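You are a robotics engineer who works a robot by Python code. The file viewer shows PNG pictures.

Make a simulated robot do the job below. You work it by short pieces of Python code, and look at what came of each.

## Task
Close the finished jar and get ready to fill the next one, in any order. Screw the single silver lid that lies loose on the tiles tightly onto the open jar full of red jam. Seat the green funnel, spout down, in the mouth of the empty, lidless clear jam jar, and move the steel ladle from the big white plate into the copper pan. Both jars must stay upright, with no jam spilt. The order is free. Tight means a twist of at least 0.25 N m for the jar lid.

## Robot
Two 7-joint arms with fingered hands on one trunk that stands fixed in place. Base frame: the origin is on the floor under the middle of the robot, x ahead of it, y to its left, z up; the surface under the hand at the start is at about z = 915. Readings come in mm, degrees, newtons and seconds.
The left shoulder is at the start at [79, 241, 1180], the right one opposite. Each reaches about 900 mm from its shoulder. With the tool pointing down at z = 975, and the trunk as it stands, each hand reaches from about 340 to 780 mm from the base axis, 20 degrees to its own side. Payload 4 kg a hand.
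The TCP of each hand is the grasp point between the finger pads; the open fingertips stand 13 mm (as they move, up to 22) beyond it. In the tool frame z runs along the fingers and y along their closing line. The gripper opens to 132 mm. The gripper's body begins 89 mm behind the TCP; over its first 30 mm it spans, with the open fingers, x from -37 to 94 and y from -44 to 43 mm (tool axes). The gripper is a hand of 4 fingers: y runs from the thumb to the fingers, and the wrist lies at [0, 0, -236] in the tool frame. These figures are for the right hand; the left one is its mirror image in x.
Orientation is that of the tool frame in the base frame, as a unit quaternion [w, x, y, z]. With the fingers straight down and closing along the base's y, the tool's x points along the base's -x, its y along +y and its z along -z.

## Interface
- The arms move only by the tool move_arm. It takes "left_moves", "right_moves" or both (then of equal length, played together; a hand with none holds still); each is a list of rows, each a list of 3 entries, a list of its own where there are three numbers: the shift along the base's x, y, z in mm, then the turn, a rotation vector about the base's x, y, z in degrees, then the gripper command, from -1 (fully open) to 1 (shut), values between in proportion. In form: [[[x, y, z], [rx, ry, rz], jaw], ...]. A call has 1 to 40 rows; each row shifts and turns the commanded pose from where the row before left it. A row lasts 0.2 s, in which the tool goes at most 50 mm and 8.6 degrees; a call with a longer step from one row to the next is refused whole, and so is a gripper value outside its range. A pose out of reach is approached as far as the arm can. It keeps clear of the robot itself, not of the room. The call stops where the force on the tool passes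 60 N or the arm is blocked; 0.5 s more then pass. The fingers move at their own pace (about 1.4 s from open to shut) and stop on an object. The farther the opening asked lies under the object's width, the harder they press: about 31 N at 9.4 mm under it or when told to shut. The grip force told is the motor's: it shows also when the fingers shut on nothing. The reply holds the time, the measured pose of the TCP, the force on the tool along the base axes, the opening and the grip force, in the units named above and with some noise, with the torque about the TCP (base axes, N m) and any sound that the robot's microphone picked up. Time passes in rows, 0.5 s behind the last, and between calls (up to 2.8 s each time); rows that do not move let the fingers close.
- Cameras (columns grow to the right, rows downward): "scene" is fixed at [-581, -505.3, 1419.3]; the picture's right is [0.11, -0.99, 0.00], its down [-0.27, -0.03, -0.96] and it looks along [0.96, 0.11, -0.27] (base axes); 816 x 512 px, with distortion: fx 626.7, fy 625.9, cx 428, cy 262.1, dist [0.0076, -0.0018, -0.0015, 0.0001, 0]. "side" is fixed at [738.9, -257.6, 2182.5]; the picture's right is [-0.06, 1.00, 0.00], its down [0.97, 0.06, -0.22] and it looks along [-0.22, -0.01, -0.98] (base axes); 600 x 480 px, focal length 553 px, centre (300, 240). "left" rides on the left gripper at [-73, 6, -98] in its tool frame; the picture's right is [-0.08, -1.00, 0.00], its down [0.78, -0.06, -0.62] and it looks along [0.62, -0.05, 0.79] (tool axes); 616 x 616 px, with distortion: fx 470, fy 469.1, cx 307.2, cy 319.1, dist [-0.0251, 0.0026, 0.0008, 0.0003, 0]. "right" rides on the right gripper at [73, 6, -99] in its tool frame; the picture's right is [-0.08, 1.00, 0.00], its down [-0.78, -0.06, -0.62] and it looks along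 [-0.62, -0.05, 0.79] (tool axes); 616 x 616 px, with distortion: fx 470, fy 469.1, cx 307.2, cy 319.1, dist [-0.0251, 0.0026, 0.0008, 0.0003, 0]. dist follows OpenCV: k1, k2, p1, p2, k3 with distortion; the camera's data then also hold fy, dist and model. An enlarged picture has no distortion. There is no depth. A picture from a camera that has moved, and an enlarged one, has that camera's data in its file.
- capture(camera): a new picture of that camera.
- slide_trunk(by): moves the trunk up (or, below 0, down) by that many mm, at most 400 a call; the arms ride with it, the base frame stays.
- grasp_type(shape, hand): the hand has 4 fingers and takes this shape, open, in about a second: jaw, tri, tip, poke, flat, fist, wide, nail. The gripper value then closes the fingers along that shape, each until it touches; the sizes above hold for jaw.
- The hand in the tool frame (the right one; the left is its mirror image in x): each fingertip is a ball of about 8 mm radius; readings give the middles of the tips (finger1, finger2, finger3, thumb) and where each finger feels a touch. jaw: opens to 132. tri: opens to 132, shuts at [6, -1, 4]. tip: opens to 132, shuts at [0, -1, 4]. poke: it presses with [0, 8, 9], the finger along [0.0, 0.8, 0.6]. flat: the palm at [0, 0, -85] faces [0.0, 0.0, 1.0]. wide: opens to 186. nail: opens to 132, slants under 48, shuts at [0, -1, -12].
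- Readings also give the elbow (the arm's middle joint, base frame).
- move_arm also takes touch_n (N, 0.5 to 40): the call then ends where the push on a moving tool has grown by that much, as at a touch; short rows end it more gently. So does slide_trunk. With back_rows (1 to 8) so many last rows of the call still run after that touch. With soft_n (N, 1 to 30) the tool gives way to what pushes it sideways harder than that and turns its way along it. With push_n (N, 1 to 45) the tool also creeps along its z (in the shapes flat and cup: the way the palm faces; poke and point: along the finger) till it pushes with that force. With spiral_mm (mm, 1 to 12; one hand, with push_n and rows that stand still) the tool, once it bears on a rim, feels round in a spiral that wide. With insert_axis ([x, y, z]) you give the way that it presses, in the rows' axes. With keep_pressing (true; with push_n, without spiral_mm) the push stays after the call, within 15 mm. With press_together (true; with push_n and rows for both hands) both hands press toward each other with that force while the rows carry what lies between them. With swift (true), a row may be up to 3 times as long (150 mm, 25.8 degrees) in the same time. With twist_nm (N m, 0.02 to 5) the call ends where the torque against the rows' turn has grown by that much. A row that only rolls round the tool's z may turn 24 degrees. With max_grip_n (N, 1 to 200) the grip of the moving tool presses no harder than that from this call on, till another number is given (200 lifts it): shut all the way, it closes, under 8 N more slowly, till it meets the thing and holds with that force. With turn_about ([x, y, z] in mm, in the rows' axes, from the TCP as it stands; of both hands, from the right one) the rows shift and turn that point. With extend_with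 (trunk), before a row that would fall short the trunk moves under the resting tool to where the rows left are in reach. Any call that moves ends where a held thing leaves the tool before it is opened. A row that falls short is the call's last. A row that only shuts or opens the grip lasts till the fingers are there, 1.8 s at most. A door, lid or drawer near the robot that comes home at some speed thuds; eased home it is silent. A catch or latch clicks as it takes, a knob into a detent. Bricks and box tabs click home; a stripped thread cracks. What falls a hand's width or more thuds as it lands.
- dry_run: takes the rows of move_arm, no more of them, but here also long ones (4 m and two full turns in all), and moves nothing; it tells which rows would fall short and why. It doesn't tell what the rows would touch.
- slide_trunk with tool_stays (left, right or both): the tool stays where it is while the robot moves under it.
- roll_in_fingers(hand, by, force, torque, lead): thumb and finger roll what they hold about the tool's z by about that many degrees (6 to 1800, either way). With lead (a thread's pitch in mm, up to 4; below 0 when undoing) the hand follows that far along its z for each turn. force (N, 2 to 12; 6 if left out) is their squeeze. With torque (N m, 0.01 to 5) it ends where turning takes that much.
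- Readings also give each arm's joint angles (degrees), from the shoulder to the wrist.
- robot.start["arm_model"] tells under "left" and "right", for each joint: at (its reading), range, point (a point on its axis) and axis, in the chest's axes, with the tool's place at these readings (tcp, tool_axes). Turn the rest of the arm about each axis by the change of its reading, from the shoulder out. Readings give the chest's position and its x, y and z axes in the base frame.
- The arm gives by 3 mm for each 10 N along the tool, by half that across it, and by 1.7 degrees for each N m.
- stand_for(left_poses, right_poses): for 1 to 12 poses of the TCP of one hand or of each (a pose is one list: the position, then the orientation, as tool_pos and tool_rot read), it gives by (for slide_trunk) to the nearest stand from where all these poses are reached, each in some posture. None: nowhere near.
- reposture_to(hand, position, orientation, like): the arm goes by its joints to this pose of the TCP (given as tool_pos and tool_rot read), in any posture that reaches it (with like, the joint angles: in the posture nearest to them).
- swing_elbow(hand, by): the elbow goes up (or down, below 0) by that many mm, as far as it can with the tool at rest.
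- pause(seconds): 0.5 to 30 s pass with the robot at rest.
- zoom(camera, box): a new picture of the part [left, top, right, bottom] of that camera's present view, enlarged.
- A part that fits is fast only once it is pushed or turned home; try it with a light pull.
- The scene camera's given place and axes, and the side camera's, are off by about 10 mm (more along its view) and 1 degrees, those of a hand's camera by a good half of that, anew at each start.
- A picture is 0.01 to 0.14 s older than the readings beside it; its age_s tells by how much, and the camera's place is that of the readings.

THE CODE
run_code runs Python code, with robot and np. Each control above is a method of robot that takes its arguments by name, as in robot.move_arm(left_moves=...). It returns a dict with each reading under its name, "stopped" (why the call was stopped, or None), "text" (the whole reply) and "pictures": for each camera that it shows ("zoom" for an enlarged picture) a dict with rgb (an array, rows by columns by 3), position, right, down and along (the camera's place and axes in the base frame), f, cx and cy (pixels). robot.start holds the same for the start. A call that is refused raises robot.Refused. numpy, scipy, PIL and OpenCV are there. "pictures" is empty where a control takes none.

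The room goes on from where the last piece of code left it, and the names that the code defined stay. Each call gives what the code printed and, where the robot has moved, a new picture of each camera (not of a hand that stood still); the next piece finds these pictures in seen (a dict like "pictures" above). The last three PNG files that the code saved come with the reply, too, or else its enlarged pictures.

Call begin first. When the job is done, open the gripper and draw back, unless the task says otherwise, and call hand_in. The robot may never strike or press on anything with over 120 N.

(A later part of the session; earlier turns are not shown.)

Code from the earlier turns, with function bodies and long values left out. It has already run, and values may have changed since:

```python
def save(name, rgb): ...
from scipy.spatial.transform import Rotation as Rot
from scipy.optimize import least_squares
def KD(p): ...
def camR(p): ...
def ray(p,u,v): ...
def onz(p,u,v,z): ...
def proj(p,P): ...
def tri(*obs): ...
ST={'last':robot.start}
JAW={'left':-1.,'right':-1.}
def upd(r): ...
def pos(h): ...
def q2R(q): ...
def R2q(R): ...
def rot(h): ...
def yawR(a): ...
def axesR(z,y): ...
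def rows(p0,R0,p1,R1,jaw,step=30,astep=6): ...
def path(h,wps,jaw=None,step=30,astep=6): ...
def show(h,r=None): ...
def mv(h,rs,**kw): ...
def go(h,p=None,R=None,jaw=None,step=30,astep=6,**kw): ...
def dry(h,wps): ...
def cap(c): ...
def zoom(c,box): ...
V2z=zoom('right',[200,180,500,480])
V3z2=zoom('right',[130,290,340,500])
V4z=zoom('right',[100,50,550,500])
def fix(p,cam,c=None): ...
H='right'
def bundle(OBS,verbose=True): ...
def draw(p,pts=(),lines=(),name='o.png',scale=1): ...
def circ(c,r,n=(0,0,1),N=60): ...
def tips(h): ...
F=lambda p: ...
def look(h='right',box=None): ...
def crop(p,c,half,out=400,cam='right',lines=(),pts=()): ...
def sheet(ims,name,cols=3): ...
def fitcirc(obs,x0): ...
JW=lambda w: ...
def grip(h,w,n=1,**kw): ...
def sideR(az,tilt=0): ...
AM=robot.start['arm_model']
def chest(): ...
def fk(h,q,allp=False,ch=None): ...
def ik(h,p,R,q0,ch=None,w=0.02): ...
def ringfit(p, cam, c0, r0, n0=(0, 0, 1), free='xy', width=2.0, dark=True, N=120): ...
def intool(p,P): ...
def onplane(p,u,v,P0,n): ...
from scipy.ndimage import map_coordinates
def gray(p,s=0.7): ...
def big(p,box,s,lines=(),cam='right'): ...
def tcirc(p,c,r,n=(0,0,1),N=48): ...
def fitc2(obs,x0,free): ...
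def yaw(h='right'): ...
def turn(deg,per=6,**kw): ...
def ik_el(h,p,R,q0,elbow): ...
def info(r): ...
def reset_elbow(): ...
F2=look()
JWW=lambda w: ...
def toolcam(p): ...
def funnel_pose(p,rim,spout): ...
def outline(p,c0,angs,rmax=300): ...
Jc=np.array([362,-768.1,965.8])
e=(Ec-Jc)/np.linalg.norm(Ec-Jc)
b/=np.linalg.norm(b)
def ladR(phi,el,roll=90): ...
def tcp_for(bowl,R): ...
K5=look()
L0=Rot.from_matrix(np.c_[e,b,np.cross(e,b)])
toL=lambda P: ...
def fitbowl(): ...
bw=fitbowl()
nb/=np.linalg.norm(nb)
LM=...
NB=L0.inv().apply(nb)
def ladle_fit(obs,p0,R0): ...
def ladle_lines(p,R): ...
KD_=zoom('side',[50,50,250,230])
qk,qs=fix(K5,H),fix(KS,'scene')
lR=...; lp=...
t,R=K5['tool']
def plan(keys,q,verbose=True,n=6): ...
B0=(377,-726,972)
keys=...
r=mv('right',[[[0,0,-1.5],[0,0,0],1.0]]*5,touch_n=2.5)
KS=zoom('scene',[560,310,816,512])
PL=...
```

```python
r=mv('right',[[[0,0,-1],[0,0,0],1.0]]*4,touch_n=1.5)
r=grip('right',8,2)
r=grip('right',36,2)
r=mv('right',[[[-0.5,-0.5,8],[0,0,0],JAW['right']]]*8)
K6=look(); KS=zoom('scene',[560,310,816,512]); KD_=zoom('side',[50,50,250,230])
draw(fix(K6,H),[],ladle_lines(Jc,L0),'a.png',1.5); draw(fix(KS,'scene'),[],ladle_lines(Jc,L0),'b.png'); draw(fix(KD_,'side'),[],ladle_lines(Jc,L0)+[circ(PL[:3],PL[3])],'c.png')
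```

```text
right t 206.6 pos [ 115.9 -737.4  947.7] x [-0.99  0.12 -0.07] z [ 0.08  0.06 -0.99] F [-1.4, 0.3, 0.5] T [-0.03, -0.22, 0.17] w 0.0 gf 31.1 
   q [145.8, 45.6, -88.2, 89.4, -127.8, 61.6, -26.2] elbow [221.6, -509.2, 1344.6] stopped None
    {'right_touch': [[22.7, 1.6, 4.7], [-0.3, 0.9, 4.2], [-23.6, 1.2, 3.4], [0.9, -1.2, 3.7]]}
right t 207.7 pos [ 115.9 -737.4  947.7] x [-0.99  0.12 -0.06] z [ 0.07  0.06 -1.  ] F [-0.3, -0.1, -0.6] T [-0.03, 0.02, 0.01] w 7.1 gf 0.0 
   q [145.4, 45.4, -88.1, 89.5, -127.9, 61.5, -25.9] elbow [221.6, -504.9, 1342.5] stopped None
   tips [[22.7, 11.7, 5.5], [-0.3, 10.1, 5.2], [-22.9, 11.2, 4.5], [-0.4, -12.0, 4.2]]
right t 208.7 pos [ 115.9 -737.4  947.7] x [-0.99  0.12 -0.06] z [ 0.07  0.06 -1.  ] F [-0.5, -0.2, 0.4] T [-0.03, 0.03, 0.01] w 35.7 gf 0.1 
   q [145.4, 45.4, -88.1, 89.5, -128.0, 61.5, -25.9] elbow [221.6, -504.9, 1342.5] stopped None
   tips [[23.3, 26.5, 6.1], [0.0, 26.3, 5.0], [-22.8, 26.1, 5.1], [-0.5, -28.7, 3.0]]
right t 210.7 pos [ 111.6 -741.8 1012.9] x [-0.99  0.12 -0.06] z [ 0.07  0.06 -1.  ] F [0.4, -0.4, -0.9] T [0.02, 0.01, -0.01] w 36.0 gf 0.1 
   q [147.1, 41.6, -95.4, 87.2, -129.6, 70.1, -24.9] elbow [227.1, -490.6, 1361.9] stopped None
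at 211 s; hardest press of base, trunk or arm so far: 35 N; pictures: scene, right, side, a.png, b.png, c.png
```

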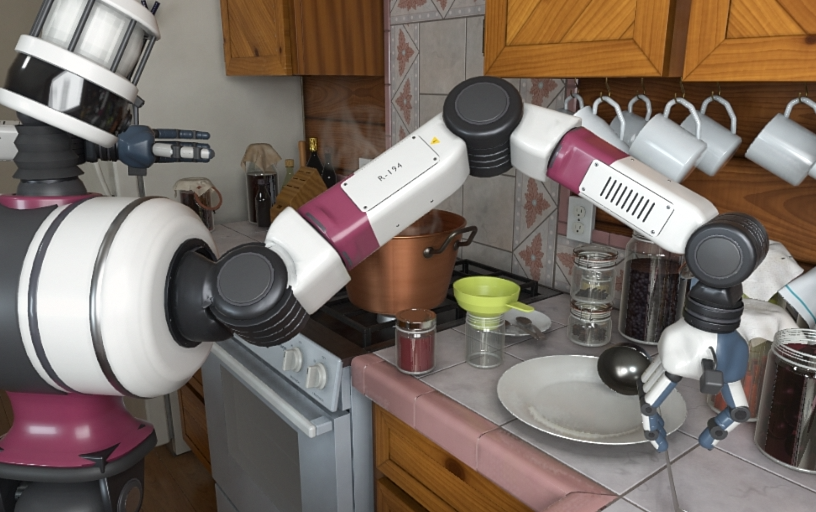

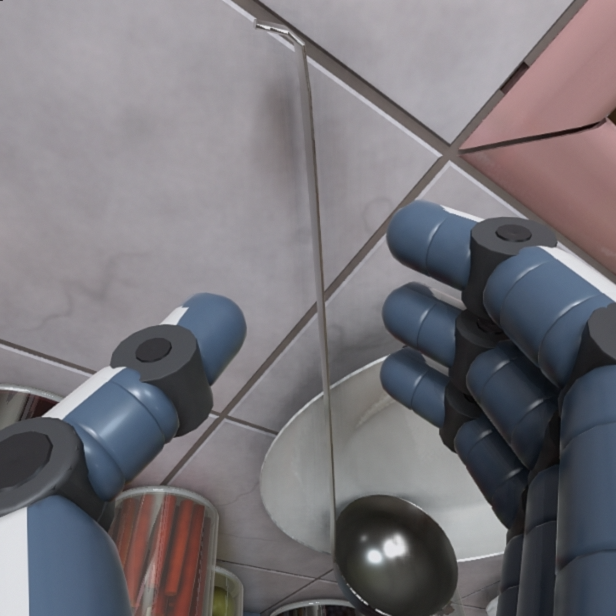

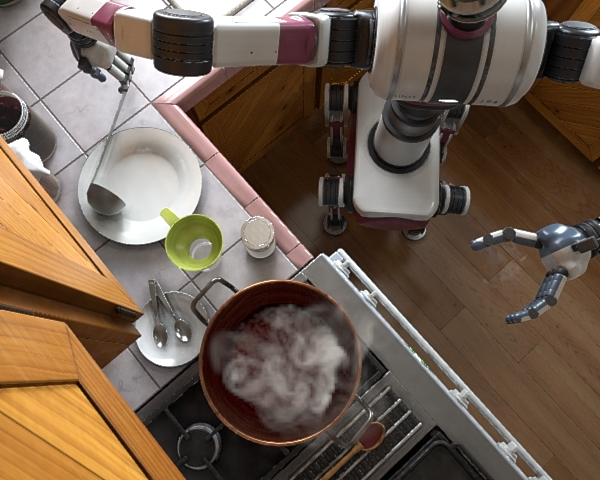

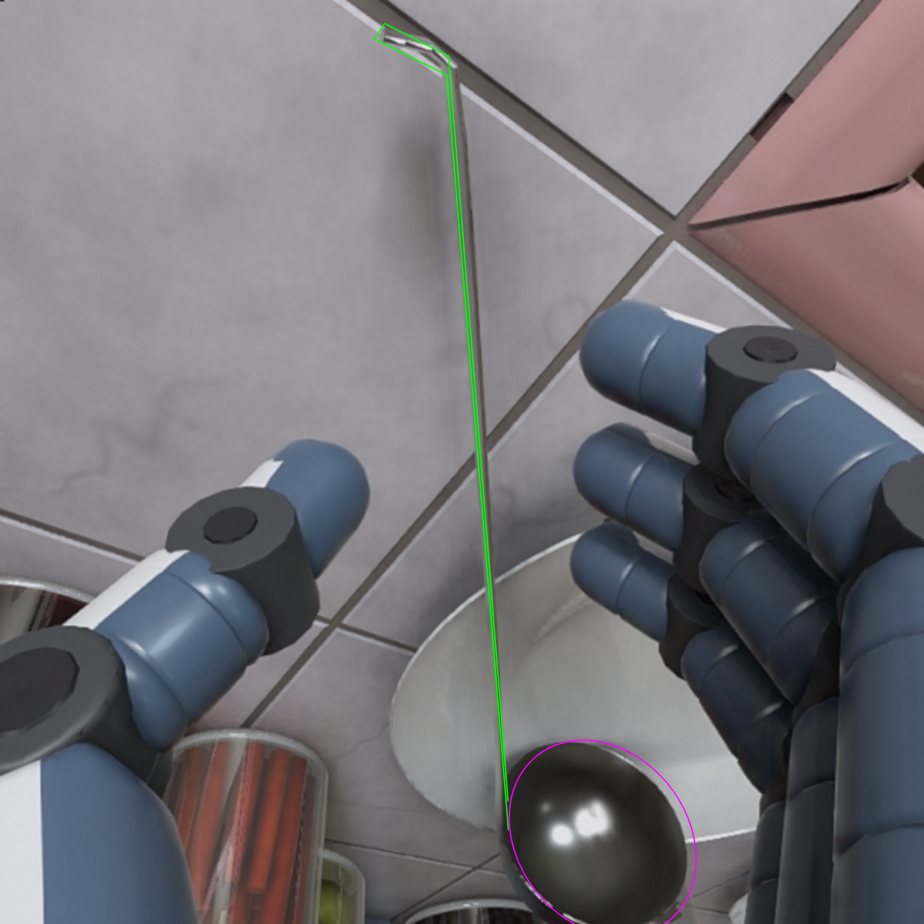

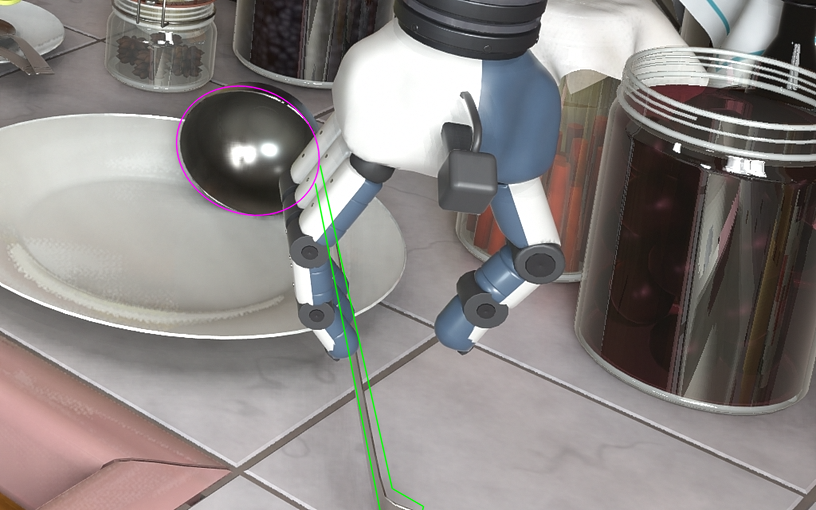

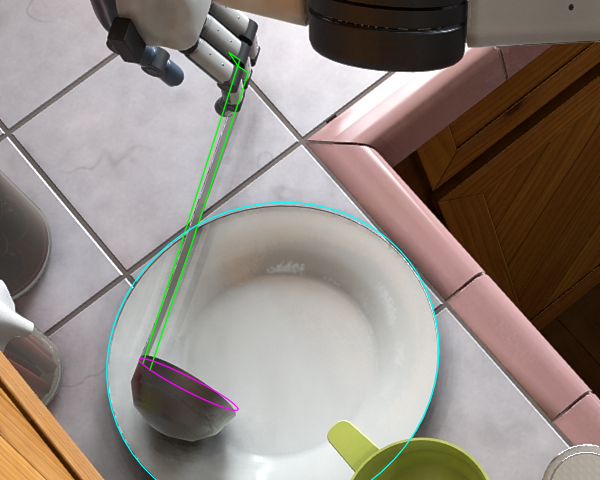

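```python
K6z=zoom('right',[220,0,400,180])
r=go('right',(190,-670,1050),yawR(-75),jaw=-1,step=20)
K7=look()
KS=zoom('scene',[560,310,816,512]); KD_=zoom('side',[50,50,250,230])
draw(fix(K7,H),[],ladle_lines(Jc,L0)+[circ(PL[:3],PL[3],N=200)],'a.png',2); save('b.png',KS['rgb']); save('c.png',K6z['rgb'])
```

```text
right t 214.1 pos [ 191.4 -669.5 1049.7] x [-0.26  0.97 -0.01] z [-0.   -0.01 -1.  ] F [0.0, -0.6, 0.4] T [-0.03, -0.04, -0.03] w 131.9 gf 0.1 
   q [128.1, 21.2, -95.1, 104.0, -117.4, 76.4, 41.7] elbow [340.4, -392.3, 1341.5] stopped None
at 215 s; hardest press of base, trunk or arm so far: 35 N; pictures: scene, right, side, a.png, b.png, c.png
```

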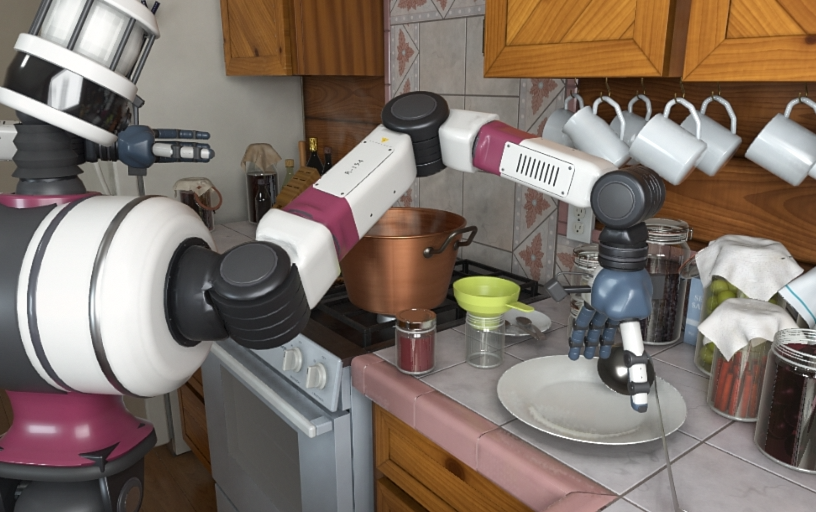

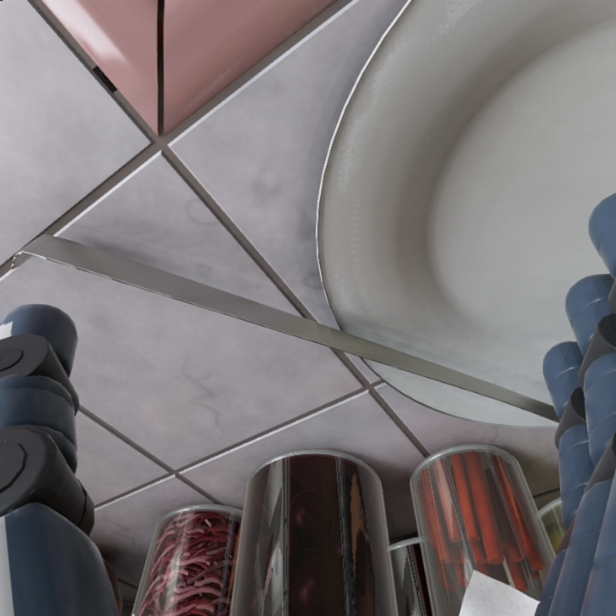

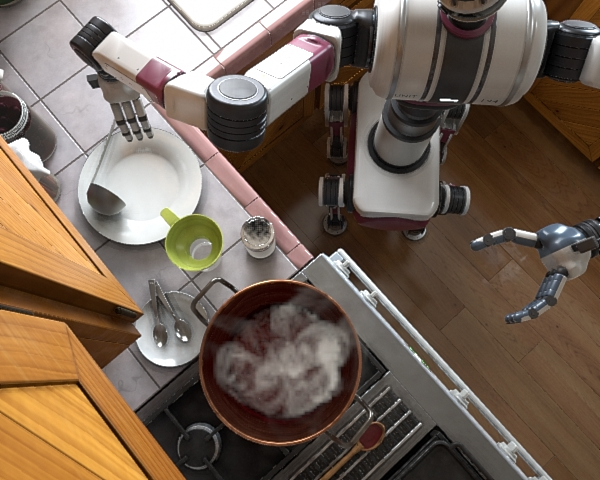

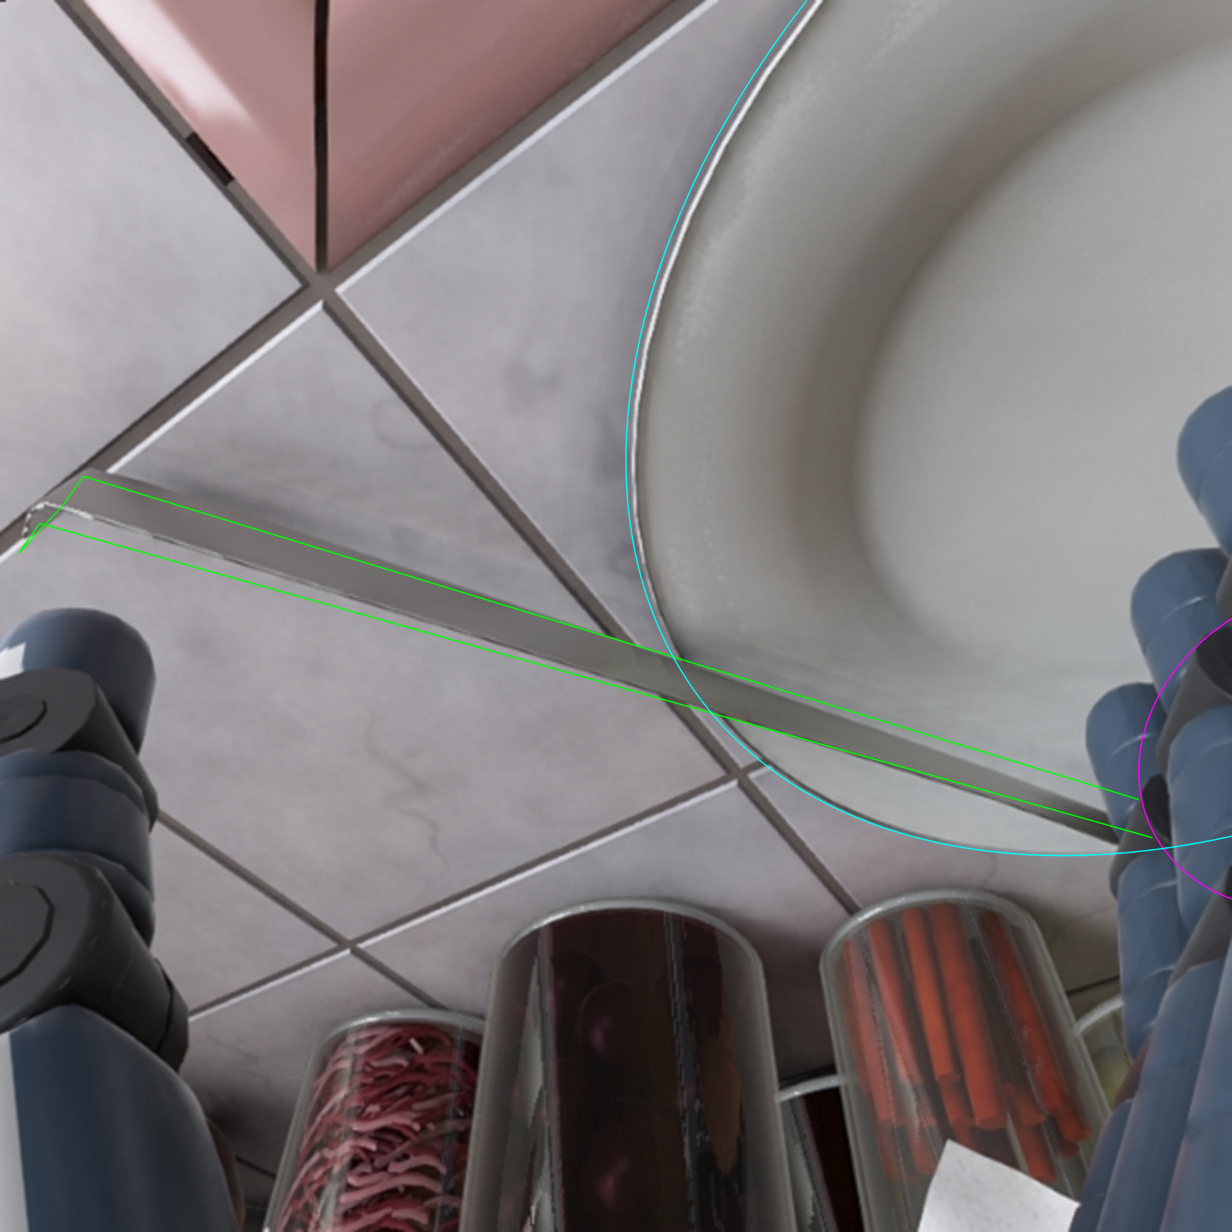

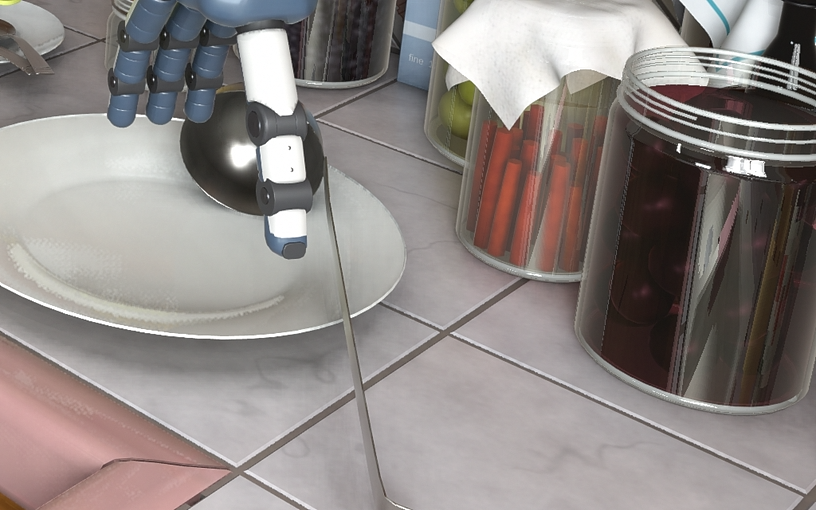

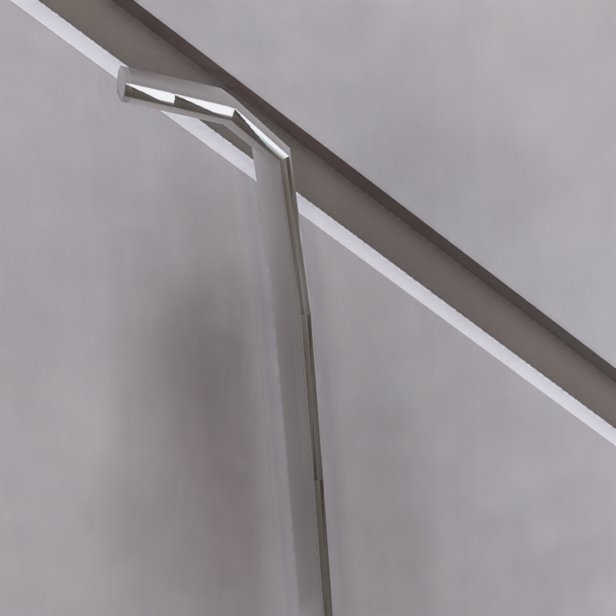

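```python
q6,q6z,q7,qs=fix(K6,H),fix(K6z,H),fix(K7,H),fix(KS,'scene')
def prof(p,u0,v0,du,dv,n=14):
    g=gray(p,0.5); t=np.arange(-n,n+0.1,1.0); return map_coordinates(g,[v0+t*dv,u0+t*du],order=1).round().astype(int)
for v in (200,260,330,380,450): print('K6',v,prof(K6,322,v,1,0))
for u,v in ((150,280),(220,302),(260,315),(300,328),(420,367)): print('K7',u,v,prof(K7,u,v,0,1,18))
lp,lR=ladle_fit([(q6z,'bendT',(289,157),1),(q6z,'tipT',(122,92),1),(q6z,'bendB',(253,146),.6),(q7,'bendT',(22,252),1),(q7,'bendB',(45,234),1),(qs,'bendT',(384,497),.5),(qs,'jT',(325,158),.5),(q6,'jT',(335,540),.3),(qs,'bowl',(251,150),.4)],Jc,L0)
print(lp,lR.as_matrix(),lp+lR.apply(LM['bowl']))
sheet([big(K6,[200,100,450,616],2,[np.array([lp+lR.apply([s,0,sg*(6.8+s*3.8/306)]) for s in range(0,300,15)]) for sg in (-1,1)])],'a.png',1)
sheet([big(K7,[0,200,616,450],2,[np.array([lp+lR.apply([s,0,sg*(6.8+s*3.8/306)]) for s in range(0,300,15)]) for sg in (-1,1)])],'b.png',1)
```

```text
K6 200 [139 125 118 117 114 112 110 105  87  76  94 126 135 133 132 132 131 132 131 132 133 133 132 132 132 134 136 137 138]
K6 260 [142 142 142 141 138 132 124 119 117 115 112 104  82  83 103 128 134 133 133 135 135 136 135 136 135 135 136 136 137]
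K6 330 [132 134 133 134 133 134 133 133 135 134 128 118 111 107 104  98  83  84 102 117 122 123 124 122 122 120 119 118 117]
K6 380 [ 91  89  88  87  87  87  88  87  87  87  86  86  86  89 103 115 112 108 102  88  83  84  82  81  81  80  79  78  79]
K6 450 [132 131 130 131 131 129 129 131 131 129 128 129 128 127 125 125 125 124 124 122 122 120 110  76  75 108 121 123 122]
K7 150 280 [121 122 121 120 114 108 109 110 111 111 111 111 110 110 111 112 113 112 113 112 113 114 113 113 113 113 116 126 124 124 152 159 159 159 159 159 160]
K7 220 302 [145 146 147 147 146 135 116 108 106 106 107 106 106 107 106 106 105 106 107 108 109 109 110 110 109 110 114 121 120 138 156 160 160 160 160 160 161]
K7 260 315 [146 147 149 150 152 148 127 108 106 108 109 110 110 109 107 107 108 109 109 108 109 109 109 108 109 109 111  98 102 149 160 159 160 159 157 157 156]
K7 300 328 [ 66  57  56  68  93 123 129 114 103 103 102 101 101 101 101 101 100 100 102 100  99  99 100  99 101 105 107  98 123 147 152 151 150 151 152 152 151]
K7 420 367 [134 132 133 134 134 136 138 140 136 116 104 103 105 105 106 106 108 106 105 106 108 109 109 110 111 107 120 148 156 157 157 159 159 161 161 161 161]
res [-0.2  0.5  0.5 -1.3  1.  -1.3  0.8  0.9  0.5  0.2  0.5 -0.7 -0.4  1.6  0.1  3.6 -0.2  1. ]
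[ 361.57 -771.13  967.65] [[-0.99  0.13  0.08]
 [ 0.13  0.99 -0.03]
 [-0.09 -0.02 -1.  ]] [ 377.59 -729.13  970.25]
at 215 s; hardest press of base, trunk or arm so far: 35 N; pictures: a.png, b.png
```

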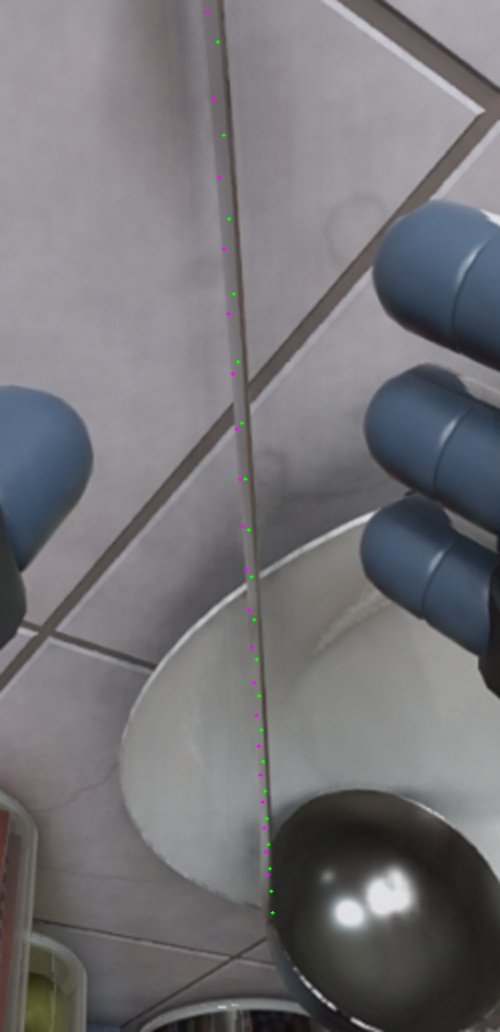

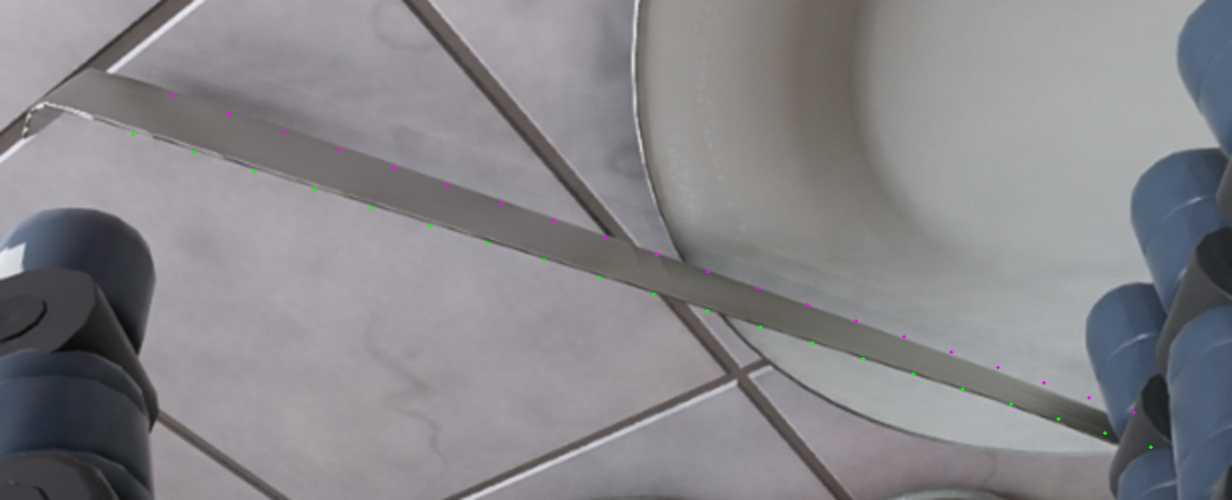

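```python
SG=180
RG2=lR*Rot.from_euler('x',2,degrees=True)
PG2=lp+lR.apply([SG,1.2,-1.0])-RG2.apply([0,0,4.5]); print(PG2,RG2.as_matrix())
BOWL=np.array([-SG-10.6,43.7,4.5-2.7])
keys=[((377,-729,972),173,-4,0),((377,-720,1080),175,10,0),((385,-640,1135),205,22,0),((380,-480,1135),260,28,0),((430,-350,1150),320,32,0),((540,-335,1205),355,37,0),((640,-340,1205),360,40,0),((675,-343,1120),360,40,0),((675,-343,1007),360,37,0)]
o=plan(keys,np.array([140.,35,-88,92,-122,62,-26]))
```

```text
[ 183.49 -746.29  957.49] [[-0.99  0.13  0.08]
 [ 0.13  0.99 -0.07]
 [-0.09 -0.06 -0.99]]
[175.  10.   0.] tcp [ 187. -747. 1115.] q [ 135.   30.  -97.   76. -135.   83.  -11.] err 0.0 el [ 295. -440. 1358.] wr [ 227. -751. 1348.] cab 101
[205.  22.   0.] tcp [ 244. -754. 1208.] q [ 135.   23.  -97.   65. -146.   86.  -28.] err 0.0 el [ 312. -403. 1374.] wr [ 324. -717. 1427.] cab 38
[260.  28.   0.] tcp [ 394. -652. 1226.] q [ 141.   -6.  -82.   88. -145.   64.  -66.] err 0.0 el [ 328. -237. 1417.] wr [ 413. -543. 1435.] cab 54
[320.  32.   0.] tcp [ 581. -420. 1253.] q [ 159.  -23.  -48.   93. -141.   53.  -96.] err 0.0 el [ 248. -128. 1457.] wr [ 485. -339. 1453.] cab 80
[355.  37.   0.] tcp [ 694. -305. 1321.] q [ 158.  -15.  -35.   68. -139.   59. -113.] err 0.0 el [ 262. -172. 1462.] wr [ 553. -292. 1510.] cab 112
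[360.  40.   0.] tcp [ 785. -296. 1329.] q [ 141.   -5.  -36.   35. -140.   67. -107.] err 0.0 el [ 341. -229. 1402.] wr [ 633. -296. 1510.] cab 37
[360.  40.   0.] tcp [ 820. -299. 1244.] q [ 135.   -6.  -34.   40. -138.   56. -110.] err 0.0 el [ 363. -225. 1373.] wr [ 668. -299. 1425.] cab -1
[360.  37.   0.] tcp [ 826. -299. 1123.] q [ 130.   -7.  -30.   51. -136.   45. -116.] err 0.0 el [ 379. -215. 1346.] wr [ 684. -299. 1312.] cab -9
at 215 s; hardest press of base, trunk or arm so far: 35 N; pictures: none, as the robot has not moved
```

```python
def ik5(p,R,q0,q5=-158):
    lo,hi=np.array(AM['right']['range']).T
    def res(q):
        pp,RR=fk('right',q); return np.r_[pp-p,np.degrees((Rot.from_matrix(RR)*R.inv()).as_rotvec())*3,0.05*(q[4]-q5)]
    s=least_squares(res,np.clip(q0,lo+1,hi-1),bounds=(lo,hi)); return s.x,np.linalg.norm(s.fun[:6])
keys=[((377,-729,972),173,-4,0),((360,-715,1075),175,8,0),((340,-630,1110),205,15,0),((345,-470,1120),255,18,0),((420,-345,1130),310,18,0),((500,-320,1205),350,20,0),((630,-340,1205),360,28,0),((660,-343,1130),360,36,0),((675,-343,1007),360,37,0)]
o=plan(keys,np.array([140.,35,-88,92,-122,62,-26]))
for p,R,q,err in o[5::6]:
    q2,e2=ik5(p,R,q); print(q2.round(0),round(e2,1),fk('right',q2,True)[2][3].round(0))
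r=go('right',PG2+[-6,-5,75],RG2,jaw=JW(30),step=20)
r=dry('right',[(p,R) for p,R,q,err in o[2::3]])
```

```text
[175.   8.   0.] tcp [ 168. -742. 1103.] q [ 137.   30.  -97.   81. -134.   80.  -14.] err 0.0 el [ 290. -441. 1364.] wr [ 201. -745. 1337.] cab 133
[205.  15.   0.] tcp [ 192. -747. 1161.] q [ 140.   24.  -96.   78. -143.   77.  -36.] err 0.0 el [ 296. -407. 1389.] wr [ 247. -721. 1389.] cab 110
[255.  18.   0.] tcp [ 340. -656. 1181.] q [ 144.    0.  -80.   93. -145.   64.  -68.] err 0.0 el [ 312. -272. 1431.] wr [ 359. -585. 1405.] cab 106
[310.  18.   0.] tcp [ 570. -455. 1191.] q [ 147.  -16.  -55.   85. -140.   65.  -90.] err 0.0 el [ 303. -169. 1430.] wr [ 523. -400. 1415.] cab 44
[350.  20.   0.] tcp [ 683. -308. 1272.] q [ 146.  -13.  -43.   55. -140.   79. -104.] err 0.0 el [ 314. -182. 1424.] wr [ 604. -294. 1494.] cab 104
[360.  28.   0.] tcp [ 797. -296. 1296.] q [ 128.    1.  -42.   11. -138.   81.  -98.] err 17.2 el [ 382. -269. 1341.] wr [ 661. -294. 1491.] cab 17
[360.  36.   0.] tcp [ 813. -299. 1243.] q [ 131.   -5.  -40.   32. -135.   65. -107.] err 13.1 el [ 373. -232. 1358.] wr [ 674. -299. 1435.] cab 3
[360.  37.   0.] tcp [ 826. -299. 1123.] q [ 129.   -9.  -34.   51. -130.   46. -118.] err 0.0 el [ 381. -207. 1341.] wr [ 684. -299. 1312.] cab -9
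[ 156.   30.  -86.   81. -158.   70.    1.] 0.0 [ 224. -439. 1421.]
[ 150.   23.  -88.   78. -158.   72.  -27.] 0.0 [ 257. -405. 1424.]
[ 153.    2.  -71.   93. -158.   60.  -58.] 0.0 [ 274. -284. 1460.]
[ 156.   -9.  -40.   85. -158.   59.  -78.] 0.0 [ 272. -209. 1463.]
[ 151.   -7.  -26.   55. -158.   74.  -97.] 0.0 [ 300. -215. 1442.]
[ 129.    3.  -23.   11. -157.   80.  -97.] 17.2 [ 382. -269. 1341.]
[ 134.    0.  -19.   32. -158.   62. -102.] 0.0 [ 367. -252. 1367.]
[ 132.   -0.  -14.   51. -158.   40. -106.] 0.0 [ 374. -246. 1357.]
right t 217.4 pos [ 176.1 -752.3 1033.3] x [-0.99  0.13 -0.09] z [ 0.08 -0.06 -1.  ] F [-0.9, 0.1, -0.3] T [-0.03, -0.01, 0.0] w 29.8 gf 0.1 
   q [142.9, 33.8, -90.9, 89.9, -124.6, 65.9, -20.2] elbow [263.0, -455.3, 1374.3] stopped None
right hand would fall short: row 12, 13 (row 12: the arm is stretched; short by 43.0 mm and 5.0 degrees; another posture of the arm reaches the last pose; with extend_with the robot looks for a place from which the rows are in reach)
right fingertips at the last pose, as now bent (base frame): [[847.0, -321.0, 1132.0], [829.0, -322.0, 1119.0], [811.0, -322.0, 1105.0], [828.0, -275.0, 1120.0]]
at 217 s; hardest press of base, trunk or arm so far: 35 N; pictures: scene, right, side
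```

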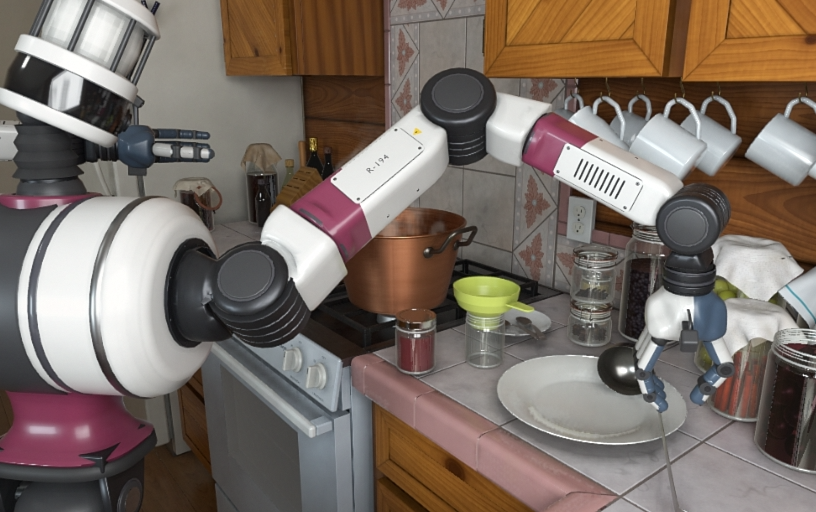

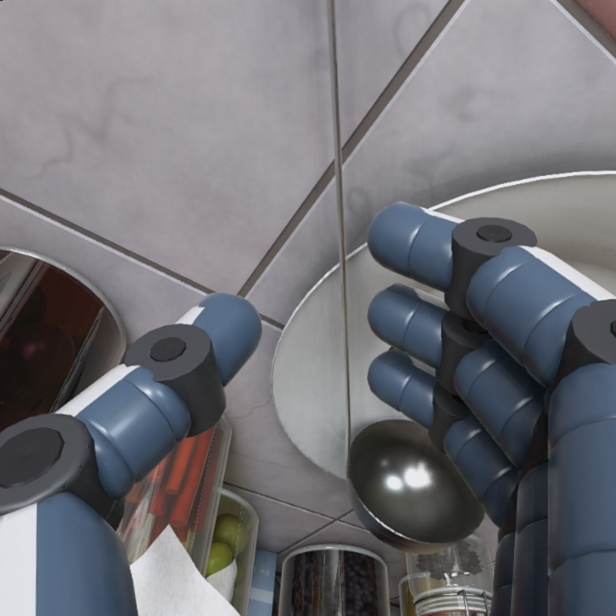

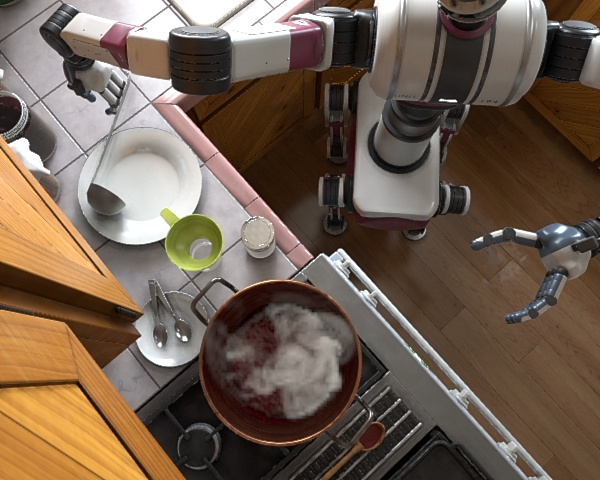

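```python
r=go('right',PG2+[-2,1,22],RG2,jaw=JW(24),step=12)
K8=look()
draw(fix(K8,H),tips('right'),[np.array([lp+lR.apply([s,1.2,sg*(6.8+s*3.8/306)]) for s in range(0,300,15)]) for sg in (-1,1)],'a.png',1.5)
r=go('right',PG2+[0,0,0.5],RG2,step=3,touch_n=2)
K9=look(); print(pos('right')-PG2, lR.inv().apply(tips('right')-lp))
KS=zoom('scene',[590,380,770,492]); save('b.png',KS['rgb'])
```

```text
right t 218.9 pos [ 180.4 -744.5  977.8] x [-0.99  0.13 -0.08] z [ 0.08 -0.07 -0.99] F [0.1, 0.3, 0.7] T [0.0, -0.05, 0.0] w 24.4 gf 0.0 
   q [140.5, 35.5, -84.3, 94.0, -121.6, 57.6, -22.4] elbow [268.3, -465.0, 1357.5] stopped None
right t 221.2 pos [ 184.3 -746.9  957.7] x [-0.99  0.12 -0.09] z [ 0.08 -0.07 -0.99] F [-1.4, -0.6, -0.2] T [-0.01, -0.02, 0.01] w 24.4 gf 0.0 
   q [139.6, 37.3, -82.0, 93.4, -120.4, 55.8, -23.4] elbow [264.7, -469.3, 1351.7] stopped None
[ 0.91 -0.41  0.41] [[202.39  20.58  -0.71]
 [179.49  20.75   0.11]
 [156.28  19.68  -0.41]
 [179.3  -19.78  -2.48]]
at 222 s; hardest press of base, trunk or arm so far: 35 N; pictures: scene, right, side, a.png, b.png
```

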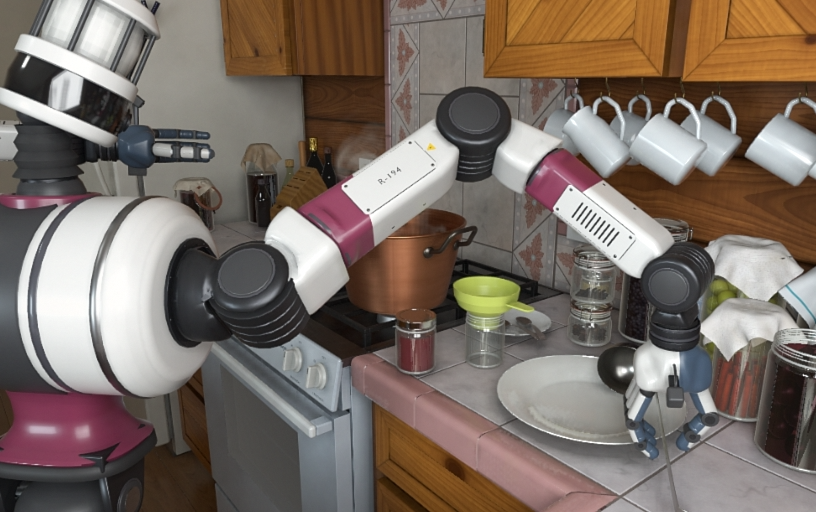

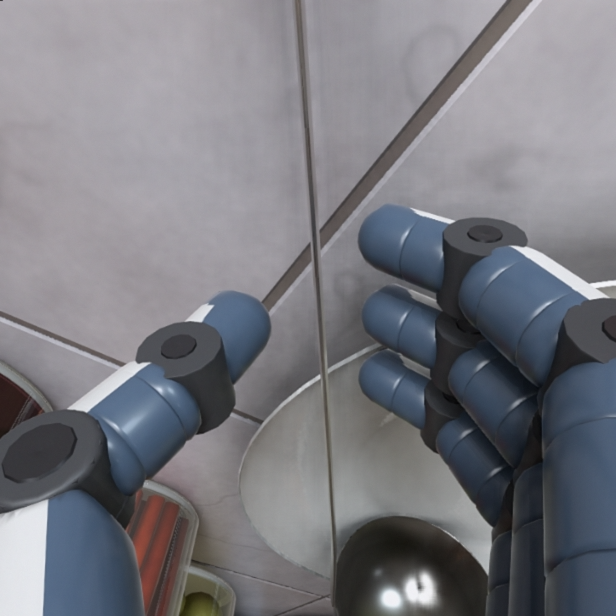

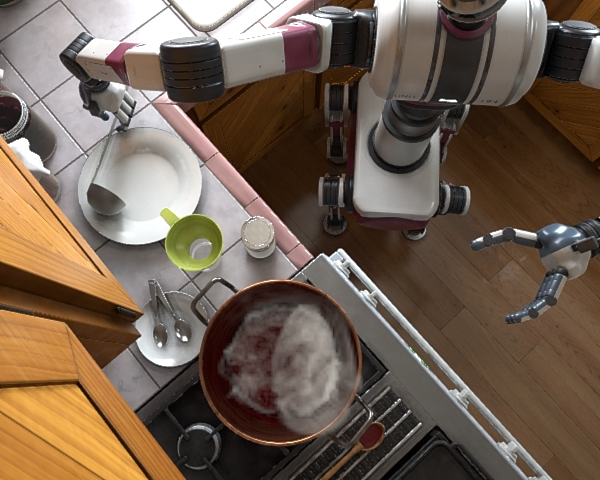

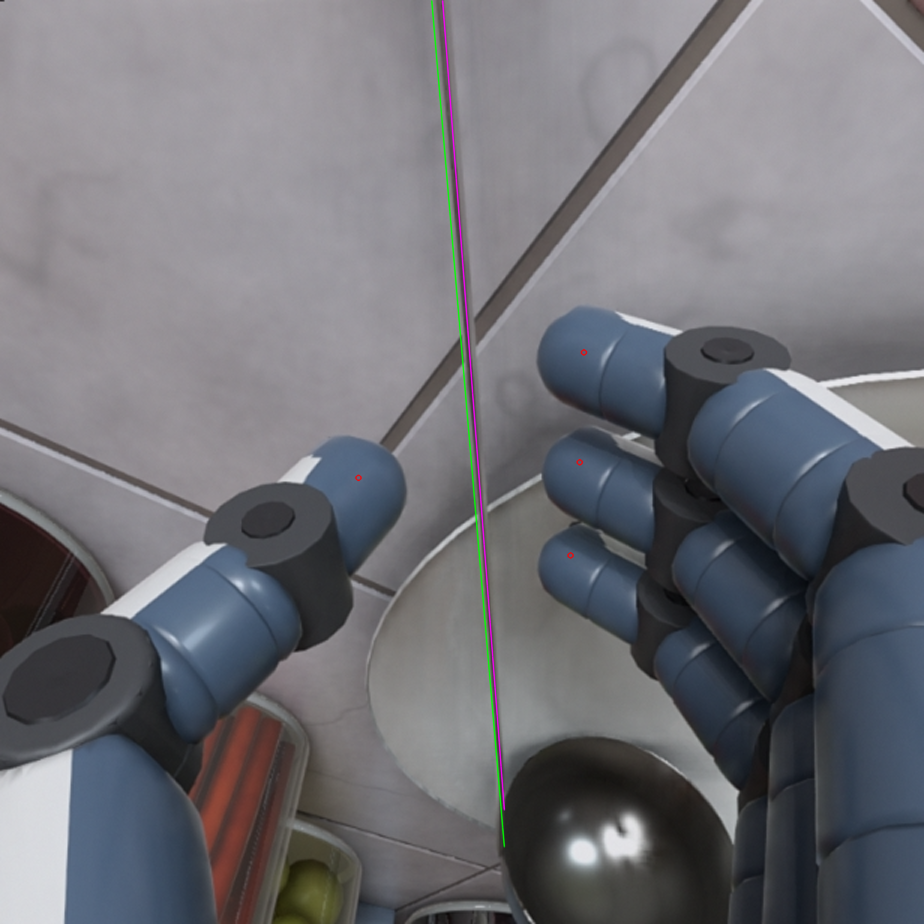

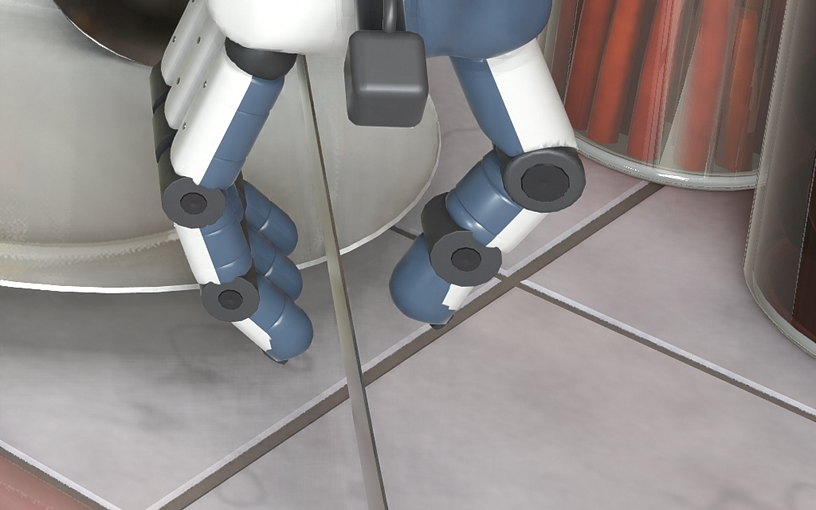

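```python
r=mv('right',[[[0,0,0],[0,0,0],1.0]]*4); print(r['right_fingertips'])
K10=look()
r=mv('right',[[[0,0,3],[0,0,0],1.0]]*15)
K11=look(); print(ST['last']['right_mean force'],ST['last']['right_torque'],ST['last']['right_fingertips'])
upd(robot.pause(seconds=4))
K12=look(); print(ST['last']['right_mean force'],ST['last']['right_torque'],ST['last']['right_fingertips'],ST['last'].get('right_touch'))
KS=zoom('scene',[560,310,816,512]); KD_=zoom('side',[50,50,250,230])
save('a.png',np.hstack([k['rgb'][:,200:520] for k in (K10,K11,K12)])); save('b.png',KS['rgb']); save('c.png',KD_['rgb'])
```

```text
right t 223.8 pos [ 184.4 -746.7  957.9] x [-0.99  0.12 -0.09] z [ 0.08 -0.07 -0.99] F [0.1, 0.5, 0.4] T [-0.01, -0.05, 0.01] w 0.0 gf 31.1 
   q [139.6, 37.3, -82.0, 93.4, -120.4, 55.8, -23.5] elbow [264.7, -469.3, 1351.7] stopped None
    {'right_touch': [[23.6, 1.6, 3.7], [0.0, 3.1, 3.9], [-22.8, 2.5, 3.2], [0.5, -0.6, 3.2]]}
[[23.0, 8.3, 3.9], [0.4, 8.1, 4.7], [-22.8, 7.9, 5.6], [0.1, -6.0, 3.2]]
right t 227.7 pos [ 184.4 -747.3 1004.7] x [-0.99  0.12 -0.08] z [ 0.08 -0.07 -0.99] F [0.6, 0.6, -1.0] T [0.0, 0.26, 0.01] w 0.0 gf 31.4 
   q [140.8, 33.8, -87.0, 92.6, -122.5, 61.5, -21.5] elbow [275.3, -456.5, 1364.4] stopped None
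    {'right_touch': [[23.0, 2.1, 3.2], [-0.5, 3.0, 3.9], [-22.4, 4.5, 4.1], [0.7, -0.1, 3.2]]}
[0.06, 0.38, -1.32] [0.01, 0.22, 0.02] [[23.6, 6.8, 3.9], [0.4, 8.1, 4.7], [-23.4, 8.9, 4.9], [0.1, -6.0, 3.2]]
[0.05, 0.28, -1.46] [-0.03, 0.25, 0.02] [[23.6, 6.8, 3.9], [0.4, 8.1, 4.7], [-22.8, 7.8, 4.4], [0.1, -6.0, 3.2]] [[22.4, 2.1, 3.5], [0.3, 2.7, 4.8], [-22.9, 3.3, 3.5], [-0.2, 0.2, 3.2]]
at 233 s; hardest press of base, trunk or arm so far: 35 N; pictures: scene, right, side, a.png, b.png, c.png
```

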